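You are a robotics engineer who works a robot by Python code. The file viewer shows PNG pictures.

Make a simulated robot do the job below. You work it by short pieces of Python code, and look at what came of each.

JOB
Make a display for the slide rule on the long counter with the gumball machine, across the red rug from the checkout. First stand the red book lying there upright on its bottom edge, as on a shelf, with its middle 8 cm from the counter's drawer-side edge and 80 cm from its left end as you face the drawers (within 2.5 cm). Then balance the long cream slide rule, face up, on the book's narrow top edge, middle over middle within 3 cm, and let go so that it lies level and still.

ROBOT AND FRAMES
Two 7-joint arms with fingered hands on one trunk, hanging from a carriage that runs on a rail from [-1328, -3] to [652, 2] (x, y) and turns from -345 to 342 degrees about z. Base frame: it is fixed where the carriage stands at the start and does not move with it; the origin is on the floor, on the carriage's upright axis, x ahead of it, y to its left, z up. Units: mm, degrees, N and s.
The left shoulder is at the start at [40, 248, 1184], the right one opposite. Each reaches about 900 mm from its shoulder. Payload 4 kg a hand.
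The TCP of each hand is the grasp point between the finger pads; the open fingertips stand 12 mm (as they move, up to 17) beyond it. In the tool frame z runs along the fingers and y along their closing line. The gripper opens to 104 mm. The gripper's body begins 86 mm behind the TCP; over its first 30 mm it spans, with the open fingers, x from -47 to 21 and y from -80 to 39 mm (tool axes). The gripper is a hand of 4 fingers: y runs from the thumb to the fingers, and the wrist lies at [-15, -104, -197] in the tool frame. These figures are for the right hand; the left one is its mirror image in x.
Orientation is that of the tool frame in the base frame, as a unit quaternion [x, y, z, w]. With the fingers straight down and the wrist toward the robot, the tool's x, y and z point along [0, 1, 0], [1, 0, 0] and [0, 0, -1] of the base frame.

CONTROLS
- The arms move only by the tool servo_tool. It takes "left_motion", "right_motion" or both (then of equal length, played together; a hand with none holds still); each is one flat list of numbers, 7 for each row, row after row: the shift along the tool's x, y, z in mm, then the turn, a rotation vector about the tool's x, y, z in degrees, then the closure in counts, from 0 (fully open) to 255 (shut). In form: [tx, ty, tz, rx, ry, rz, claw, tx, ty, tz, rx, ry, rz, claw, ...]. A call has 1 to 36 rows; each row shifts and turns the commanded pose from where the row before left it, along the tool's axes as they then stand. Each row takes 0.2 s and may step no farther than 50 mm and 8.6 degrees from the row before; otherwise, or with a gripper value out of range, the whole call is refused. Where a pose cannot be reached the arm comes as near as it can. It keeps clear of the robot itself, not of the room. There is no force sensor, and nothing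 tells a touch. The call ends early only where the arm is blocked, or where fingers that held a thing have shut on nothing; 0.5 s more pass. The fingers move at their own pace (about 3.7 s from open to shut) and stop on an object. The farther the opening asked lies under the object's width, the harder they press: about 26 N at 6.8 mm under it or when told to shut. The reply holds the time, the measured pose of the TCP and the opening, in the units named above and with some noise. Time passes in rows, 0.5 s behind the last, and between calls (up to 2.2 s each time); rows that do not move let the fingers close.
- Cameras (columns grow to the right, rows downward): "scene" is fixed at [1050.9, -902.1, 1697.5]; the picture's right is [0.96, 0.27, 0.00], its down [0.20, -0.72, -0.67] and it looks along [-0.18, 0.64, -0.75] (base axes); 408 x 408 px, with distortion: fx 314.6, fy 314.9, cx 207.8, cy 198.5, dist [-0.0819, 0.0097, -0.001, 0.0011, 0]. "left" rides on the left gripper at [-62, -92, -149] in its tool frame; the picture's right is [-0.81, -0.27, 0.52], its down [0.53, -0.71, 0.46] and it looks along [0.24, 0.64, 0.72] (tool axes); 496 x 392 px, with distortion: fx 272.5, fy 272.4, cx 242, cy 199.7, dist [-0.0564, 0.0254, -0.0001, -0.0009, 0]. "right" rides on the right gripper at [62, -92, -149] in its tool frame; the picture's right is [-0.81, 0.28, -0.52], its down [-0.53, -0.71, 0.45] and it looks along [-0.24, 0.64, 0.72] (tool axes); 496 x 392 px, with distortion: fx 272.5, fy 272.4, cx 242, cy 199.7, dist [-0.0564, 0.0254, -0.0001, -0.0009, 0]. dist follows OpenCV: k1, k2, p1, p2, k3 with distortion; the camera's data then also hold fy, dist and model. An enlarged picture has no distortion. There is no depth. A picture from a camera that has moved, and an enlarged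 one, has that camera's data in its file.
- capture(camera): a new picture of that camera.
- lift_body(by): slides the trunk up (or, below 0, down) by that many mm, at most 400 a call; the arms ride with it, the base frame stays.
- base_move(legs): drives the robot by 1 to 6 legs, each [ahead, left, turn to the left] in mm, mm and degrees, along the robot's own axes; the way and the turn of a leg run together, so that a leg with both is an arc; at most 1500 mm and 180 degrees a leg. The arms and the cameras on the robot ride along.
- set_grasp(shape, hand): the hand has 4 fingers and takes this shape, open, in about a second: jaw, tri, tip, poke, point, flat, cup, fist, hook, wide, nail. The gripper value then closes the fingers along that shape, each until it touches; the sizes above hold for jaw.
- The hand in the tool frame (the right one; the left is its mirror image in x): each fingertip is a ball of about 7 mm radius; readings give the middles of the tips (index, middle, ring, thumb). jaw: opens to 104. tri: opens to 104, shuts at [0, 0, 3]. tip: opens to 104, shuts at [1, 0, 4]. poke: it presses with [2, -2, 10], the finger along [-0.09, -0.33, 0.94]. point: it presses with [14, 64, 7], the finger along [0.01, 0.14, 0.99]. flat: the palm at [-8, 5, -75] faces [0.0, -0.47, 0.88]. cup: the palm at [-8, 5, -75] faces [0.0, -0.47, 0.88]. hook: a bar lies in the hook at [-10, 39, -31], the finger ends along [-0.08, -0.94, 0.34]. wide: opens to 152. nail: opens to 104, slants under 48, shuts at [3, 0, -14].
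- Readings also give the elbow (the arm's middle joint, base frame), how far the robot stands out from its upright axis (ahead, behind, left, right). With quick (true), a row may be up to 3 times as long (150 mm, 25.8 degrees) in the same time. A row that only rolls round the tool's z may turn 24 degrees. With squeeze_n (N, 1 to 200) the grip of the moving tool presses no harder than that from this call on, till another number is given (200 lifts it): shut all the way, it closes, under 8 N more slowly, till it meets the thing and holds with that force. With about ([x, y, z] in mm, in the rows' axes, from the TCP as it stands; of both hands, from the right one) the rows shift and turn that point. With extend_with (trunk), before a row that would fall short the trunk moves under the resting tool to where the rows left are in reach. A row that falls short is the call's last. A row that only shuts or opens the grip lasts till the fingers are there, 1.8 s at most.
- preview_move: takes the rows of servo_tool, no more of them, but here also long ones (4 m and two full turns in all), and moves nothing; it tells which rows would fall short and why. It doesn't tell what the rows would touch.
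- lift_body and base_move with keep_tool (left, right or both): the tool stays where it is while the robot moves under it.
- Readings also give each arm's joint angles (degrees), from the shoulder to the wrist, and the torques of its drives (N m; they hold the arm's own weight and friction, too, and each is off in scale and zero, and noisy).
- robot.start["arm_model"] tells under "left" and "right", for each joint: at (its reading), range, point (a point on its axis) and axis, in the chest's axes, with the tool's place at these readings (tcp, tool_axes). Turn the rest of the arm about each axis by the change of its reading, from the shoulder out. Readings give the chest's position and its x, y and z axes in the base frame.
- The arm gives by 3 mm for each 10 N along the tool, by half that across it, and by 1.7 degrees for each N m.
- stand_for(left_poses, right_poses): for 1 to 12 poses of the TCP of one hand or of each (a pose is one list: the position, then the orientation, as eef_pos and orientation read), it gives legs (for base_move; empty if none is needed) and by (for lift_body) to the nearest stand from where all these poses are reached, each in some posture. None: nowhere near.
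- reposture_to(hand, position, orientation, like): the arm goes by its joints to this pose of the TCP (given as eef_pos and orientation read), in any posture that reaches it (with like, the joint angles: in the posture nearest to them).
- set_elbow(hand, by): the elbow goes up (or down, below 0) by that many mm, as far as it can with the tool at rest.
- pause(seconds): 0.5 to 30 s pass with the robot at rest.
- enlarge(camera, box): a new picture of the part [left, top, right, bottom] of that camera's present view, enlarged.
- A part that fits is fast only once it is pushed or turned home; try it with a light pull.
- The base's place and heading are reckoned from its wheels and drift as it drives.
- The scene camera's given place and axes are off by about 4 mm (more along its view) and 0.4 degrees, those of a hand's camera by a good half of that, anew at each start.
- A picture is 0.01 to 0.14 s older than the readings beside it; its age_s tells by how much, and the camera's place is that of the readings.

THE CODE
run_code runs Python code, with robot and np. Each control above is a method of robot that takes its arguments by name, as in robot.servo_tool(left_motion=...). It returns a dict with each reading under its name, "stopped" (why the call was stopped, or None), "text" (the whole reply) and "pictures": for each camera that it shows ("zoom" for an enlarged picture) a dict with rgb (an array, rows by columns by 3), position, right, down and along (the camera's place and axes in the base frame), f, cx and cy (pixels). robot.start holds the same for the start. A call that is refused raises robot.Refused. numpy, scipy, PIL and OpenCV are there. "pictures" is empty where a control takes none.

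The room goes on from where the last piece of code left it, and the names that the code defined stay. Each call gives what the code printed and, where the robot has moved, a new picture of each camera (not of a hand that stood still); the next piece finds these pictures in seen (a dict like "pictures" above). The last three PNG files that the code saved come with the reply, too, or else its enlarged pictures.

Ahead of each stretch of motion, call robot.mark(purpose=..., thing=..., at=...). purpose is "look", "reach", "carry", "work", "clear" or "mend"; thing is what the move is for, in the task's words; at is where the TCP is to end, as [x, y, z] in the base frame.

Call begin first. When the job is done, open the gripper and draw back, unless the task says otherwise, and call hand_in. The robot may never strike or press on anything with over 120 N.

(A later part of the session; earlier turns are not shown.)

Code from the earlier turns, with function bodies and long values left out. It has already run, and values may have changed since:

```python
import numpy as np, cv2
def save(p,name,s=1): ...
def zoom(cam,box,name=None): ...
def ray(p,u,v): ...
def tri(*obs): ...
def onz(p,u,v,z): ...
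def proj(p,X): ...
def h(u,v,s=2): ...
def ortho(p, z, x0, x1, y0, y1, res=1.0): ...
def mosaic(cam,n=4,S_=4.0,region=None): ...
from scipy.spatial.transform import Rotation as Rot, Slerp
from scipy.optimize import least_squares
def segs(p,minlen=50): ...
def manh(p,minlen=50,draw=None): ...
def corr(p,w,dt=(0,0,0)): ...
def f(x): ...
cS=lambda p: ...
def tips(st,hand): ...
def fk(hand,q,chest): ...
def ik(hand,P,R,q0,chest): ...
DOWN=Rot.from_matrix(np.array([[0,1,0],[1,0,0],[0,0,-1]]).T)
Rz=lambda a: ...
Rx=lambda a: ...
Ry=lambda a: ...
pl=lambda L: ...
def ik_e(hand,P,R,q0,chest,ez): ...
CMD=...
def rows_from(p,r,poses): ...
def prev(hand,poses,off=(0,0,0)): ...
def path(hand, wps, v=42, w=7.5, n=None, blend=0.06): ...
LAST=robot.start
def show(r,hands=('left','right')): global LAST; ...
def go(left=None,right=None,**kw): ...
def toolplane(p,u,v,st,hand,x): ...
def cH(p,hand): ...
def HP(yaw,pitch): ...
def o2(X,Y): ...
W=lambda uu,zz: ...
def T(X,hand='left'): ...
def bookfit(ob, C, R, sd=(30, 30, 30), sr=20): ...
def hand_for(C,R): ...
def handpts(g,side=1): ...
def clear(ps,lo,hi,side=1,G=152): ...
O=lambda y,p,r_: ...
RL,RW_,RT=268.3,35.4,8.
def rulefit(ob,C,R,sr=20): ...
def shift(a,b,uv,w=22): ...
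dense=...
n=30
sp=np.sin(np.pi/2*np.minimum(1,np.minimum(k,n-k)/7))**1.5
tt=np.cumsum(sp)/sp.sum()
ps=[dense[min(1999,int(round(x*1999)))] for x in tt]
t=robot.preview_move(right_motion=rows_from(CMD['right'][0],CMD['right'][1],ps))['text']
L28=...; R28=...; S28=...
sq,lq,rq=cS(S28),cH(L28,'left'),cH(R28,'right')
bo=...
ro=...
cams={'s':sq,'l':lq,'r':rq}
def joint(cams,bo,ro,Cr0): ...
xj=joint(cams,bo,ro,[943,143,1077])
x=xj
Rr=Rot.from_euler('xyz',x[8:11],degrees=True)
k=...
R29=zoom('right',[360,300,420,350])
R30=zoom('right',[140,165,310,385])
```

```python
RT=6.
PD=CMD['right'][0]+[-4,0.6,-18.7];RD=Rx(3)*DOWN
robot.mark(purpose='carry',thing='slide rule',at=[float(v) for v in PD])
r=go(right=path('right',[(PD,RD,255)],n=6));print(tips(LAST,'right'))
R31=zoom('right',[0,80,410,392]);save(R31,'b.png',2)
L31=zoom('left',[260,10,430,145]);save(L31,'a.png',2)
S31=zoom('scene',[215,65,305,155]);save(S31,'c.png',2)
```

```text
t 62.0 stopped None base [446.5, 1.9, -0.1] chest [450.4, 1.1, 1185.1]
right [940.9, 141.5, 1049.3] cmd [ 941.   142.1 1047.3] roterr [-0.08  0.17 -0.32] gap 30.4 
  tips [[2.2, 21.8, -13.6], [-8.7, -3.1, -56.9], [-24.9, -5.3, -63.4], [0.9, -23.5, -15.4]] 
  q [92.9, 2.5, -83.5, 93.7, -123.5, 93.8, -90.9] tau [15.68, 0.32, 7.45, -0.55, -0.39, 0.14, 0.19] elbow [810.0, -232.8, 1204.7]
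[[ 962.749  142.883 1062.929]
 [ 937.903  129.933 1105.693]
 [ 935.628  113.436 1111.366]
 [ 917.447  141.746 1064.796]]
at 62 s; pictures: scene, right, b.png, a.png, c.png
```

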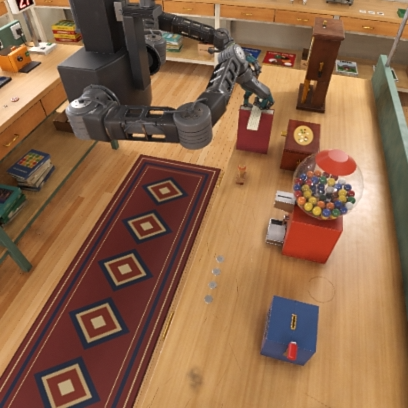

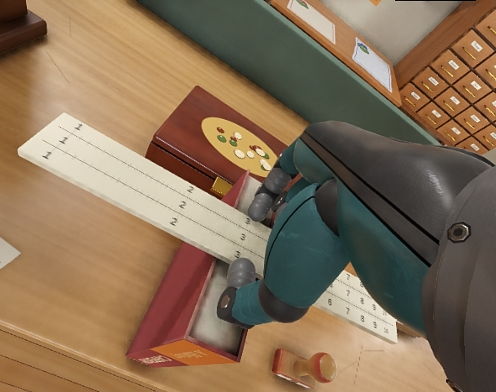

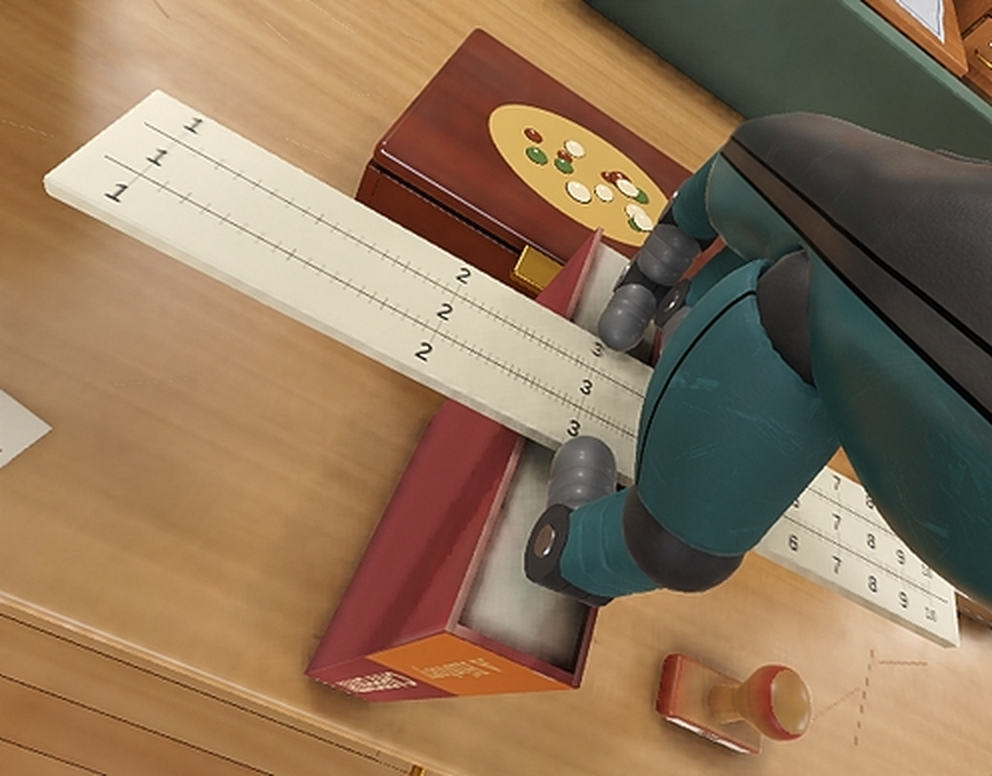

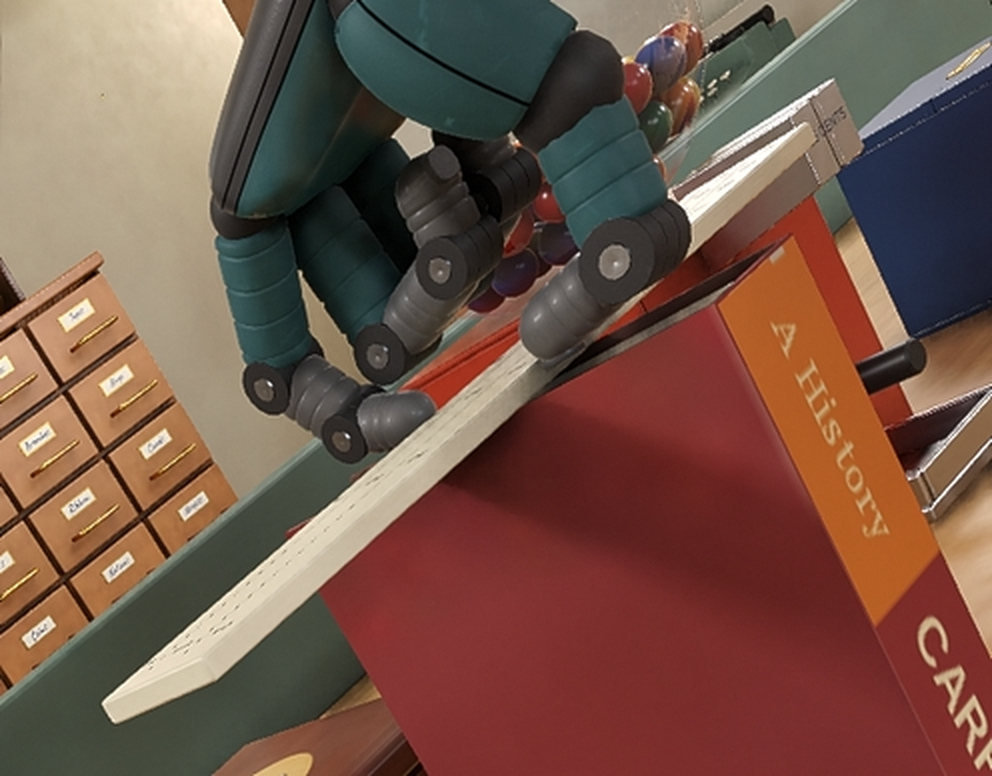

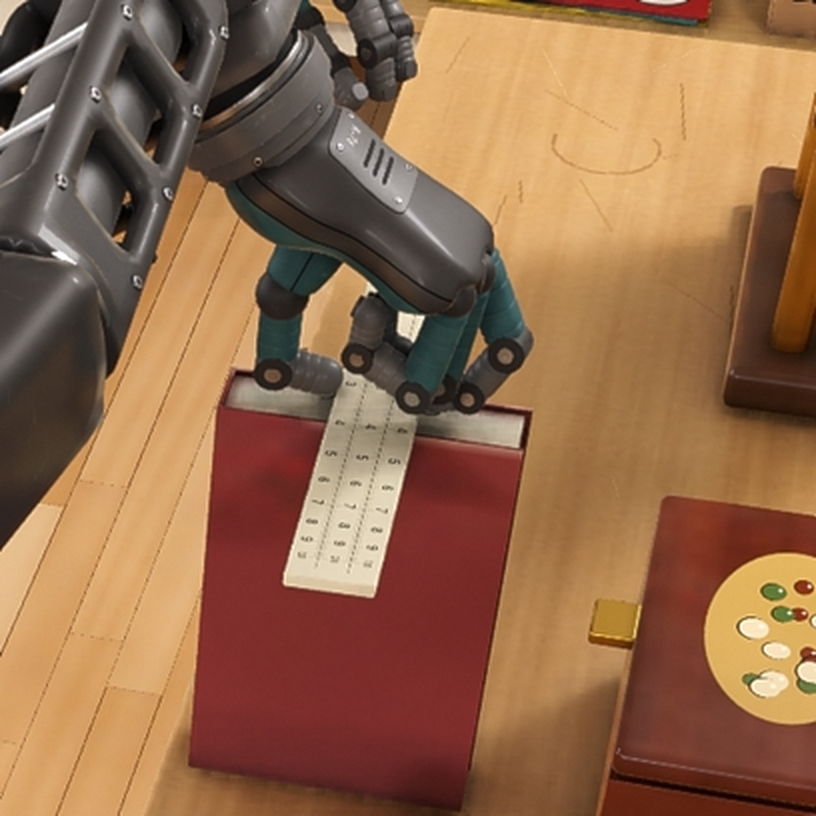

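```python
robot.mark(purpose='clear',thing='slide rule',at=[float(v) for v in PD+[0,0,35]])
r=go(right=[(PD,RD,142),(PD+[0,0,3],RD,142),(PD+[0,0,12],RD,142),(PD+[0,0,25],RD,142),(PD+[0,0,35],RD,142)])
R32=zoom('right',[0,80,410,392]);save(R32,'b.png',2)
L32=zoom('left',[260,10,430,145]);save(L32,'a.png',2)
S32=zoom('scene',[215,65,305,155]);save(S32,'c.png',2)
```

```text
t 64.0 stopped None base [446.6, 1.9, -0.1] chest [450.3, 1.1, 1185.0]
right [940.8, 141.7, 1082.0] cmd [ 941.   142.1 1082.3] roterr [-0.25  0.33 -0.32] gap 44.8 
  tips [[1.1, 30.3, -14.0], [-8.8, -4.1, -46.5], [-25.3, -7.2, -54.6], [1.3, -31.2, -15.0]] 
  q [95.8, 1.9, -81.0, 92.2, -120.7, 95.6, -92.7] tau [17.43, 0.27, 8.47, -1.31, -0.67, 0.01, 0.13] elbow [810.9, -228.8, 1222.3]
at 64 s; pictures: scene, right, b.png, a.png, c.png
```

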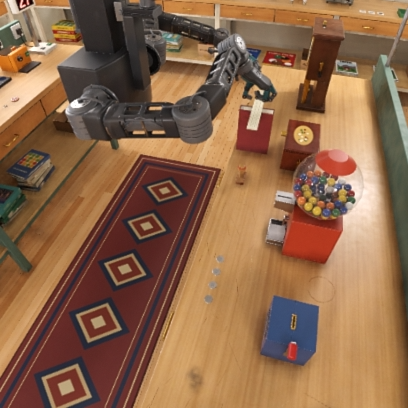

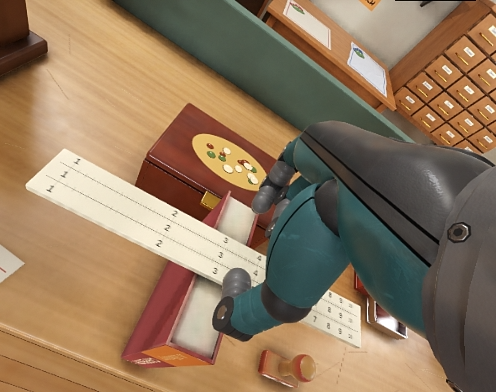

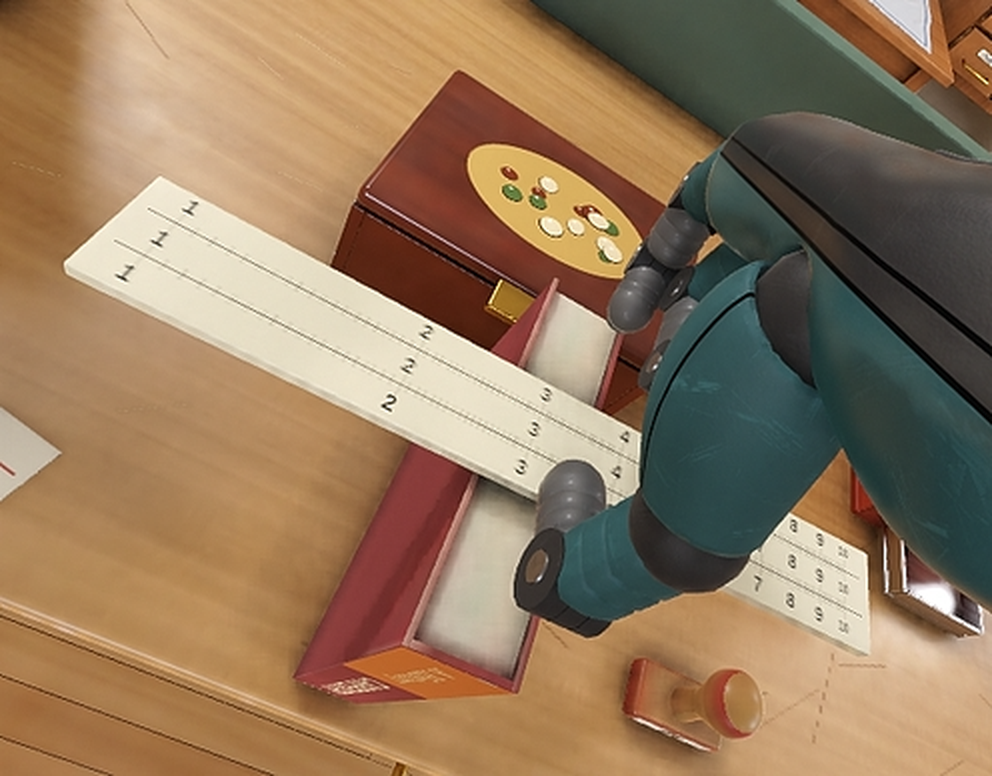

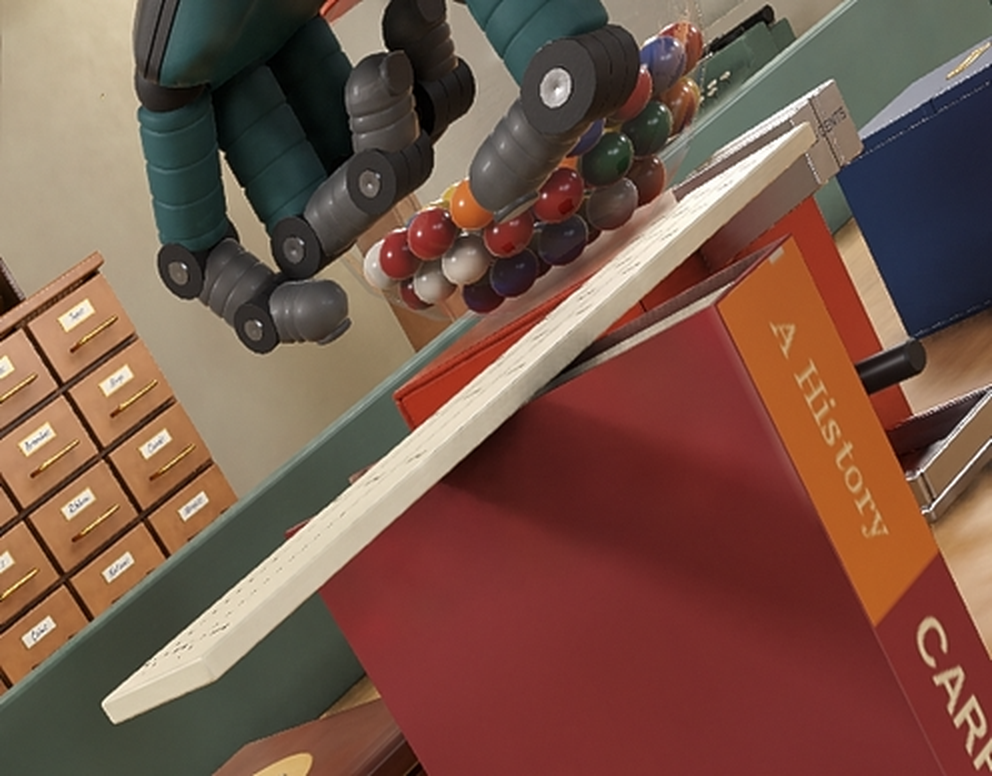

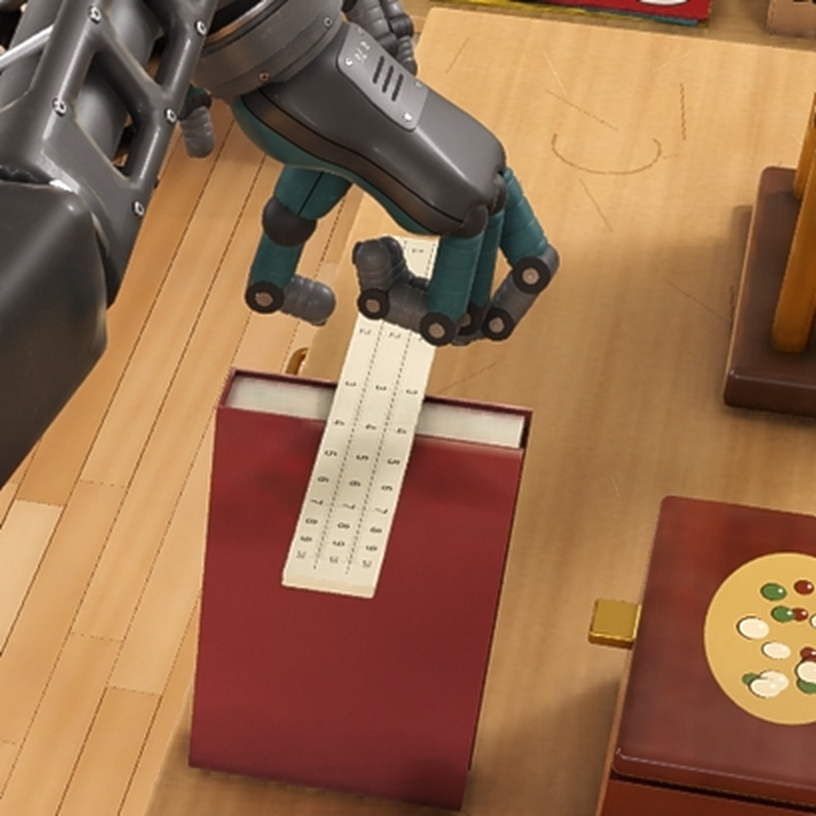

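```python
ps=path('right',[([925,110,1130],RD,120),([880,-220,1140],DOWN,0)],v=40,blend=.08)
t=robot.preview_move(right_motion=rows_from(CMD['right'][0],CMD['right'][1],ps))['text'];print(t)
if t.startswith('every'):
    robot.mark(purpose='clear',thing='slide rule',at=[880,-220,1140])
    r=go(right=ps)
    L33=zoom('left',[260,10,430,145]);save(L33,'a.png',2)
    S33=zoom('scene',[215,65,305,155]);save(S33,'c.png',2)
    print('rule motion',shift(L32,L33,[(104,702),(210,660),(808,128)]))
    cams={'s':cS(S32),'l':cH(L32,'left'),'r':cH(R32,'right')}
    bo['l']=[(h(716,303),(-1,-1,1)),(h(793,233),(-1,-1,-1))];bo['r']=[(h(404,644),(-1,-1,1)),(h(519,693),(-1,-1,-1)),(h(555,277),(1,-1,1)),(h(294,681),(-1,1,1))]
    ro={'s':[(h(283,574),(-1,-1,1)),(h(377,585),(1,-1,1))],'l':[(h(808,121),(-1,-1,1)),(h(204,656),(-1,1,1)),(h(101,701),(1,1,1))],'r':[(h(63,263),(-1,1,1)),(h(160,176),(1,1,1)),(h(871,654),(-1,-1,1)),(h(867,551),(1,-1,1))]}
    xj=joint(cams,bo,ro,[943,143,1056]);print('from edge',xj[0]-864.3,'from left end',948-xj[1],'rule offset',xj[5:7]-xj[:2])
```

```text
every row is in reach
right fingertips at the last pose, as now bent (base frame): [[910.0, -219.0, 1155.0], [876.0, -229.0, 1188.0], [873.0, -245.0, 1196.0], [849.0, -219.0, 1156.0]]
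t 66.8 stopped None base [446.6, 1.9, -0.1] chest [450.3, 1.1, 1184.8]
right [880.1, -219.7, 1139.6] cmd [ 880. -220. 1140.] roterr [ 0.08 -0.08  0.16] gap 93.9 
  tips [[-0.8, 54.0, 4.4], [-8.8, -4.1, -46.5], [-25.3, -7.2, -54.6], [-0.2, -59.1, 1.1]] 
  q [98.2, 67.5, -68.8, 133.6, -101.6, 92.9, -116.3] tau [10.45, -1.97, 6.97, -3.25, -0.74, -0.14, 0.21] elbow [635.6, -537.8, 1217.1]
rule motion [[-0.5  0.2]
 [-0.3  0.3]
 [ 0.2 -0.1]]
book [942.42  142.262   0.855  32.832 193.115] top z 1052.4150736344982 
rule [ 943.291  141.636 1055.542    0.118   -0.664    1.593] 
cam [-0.001 -0.001 -0.     1.407  0.764 -2.305 -0.518  0.613 -0.937] maxres 2.6
from edge 78.1199499374502 from left end 805.7383779196002 rule offset [ 0.872 -0.625]
at 68 s; pictures: scene, right, a.png, c.png
```

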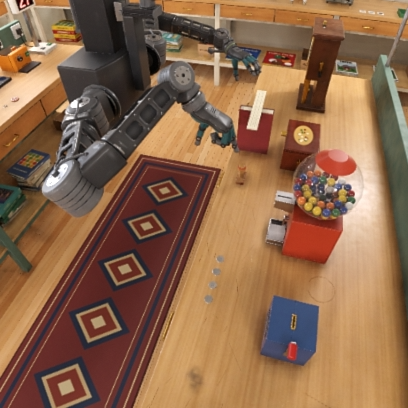

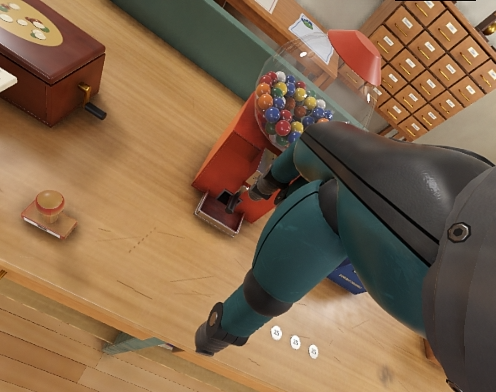

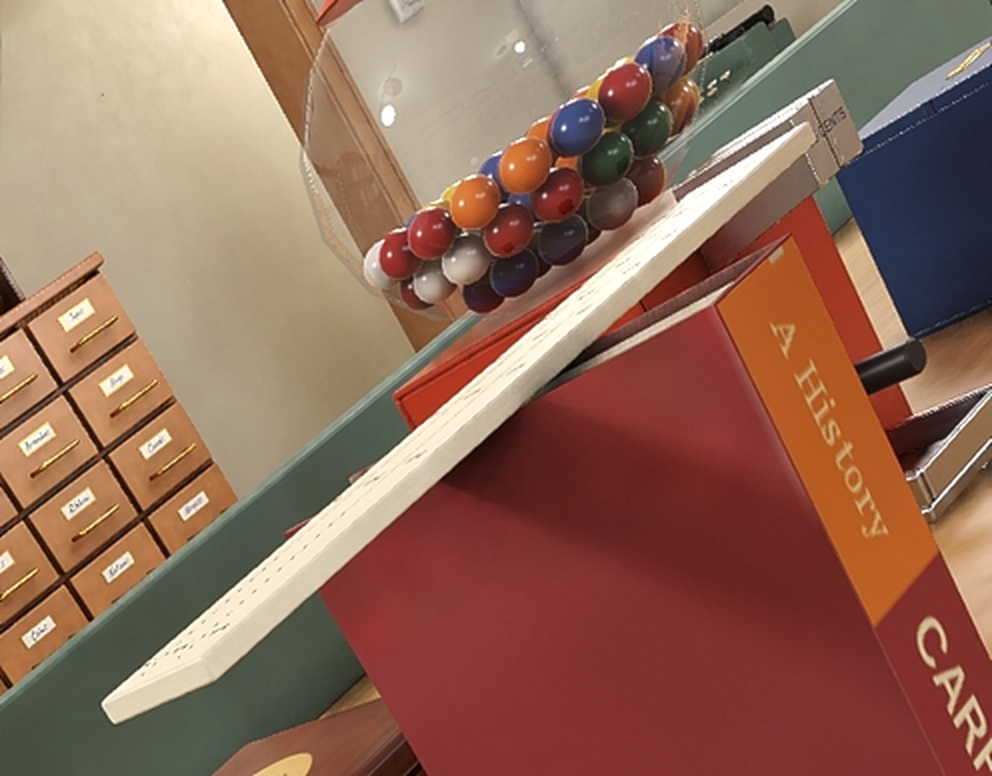

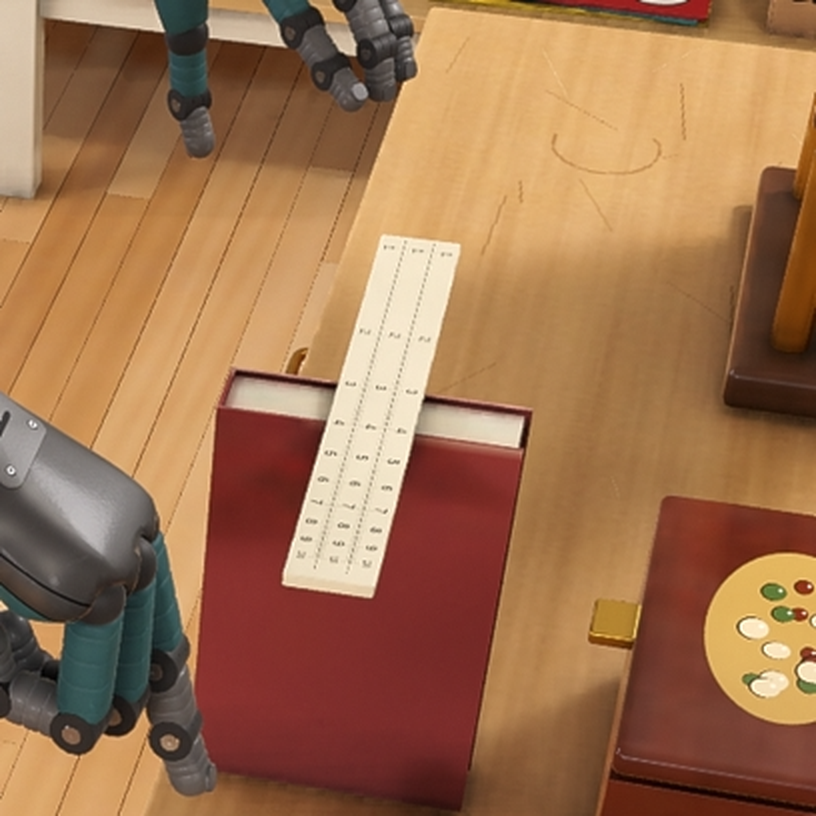

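Request:
hand_in()

```text
Handed in.
```

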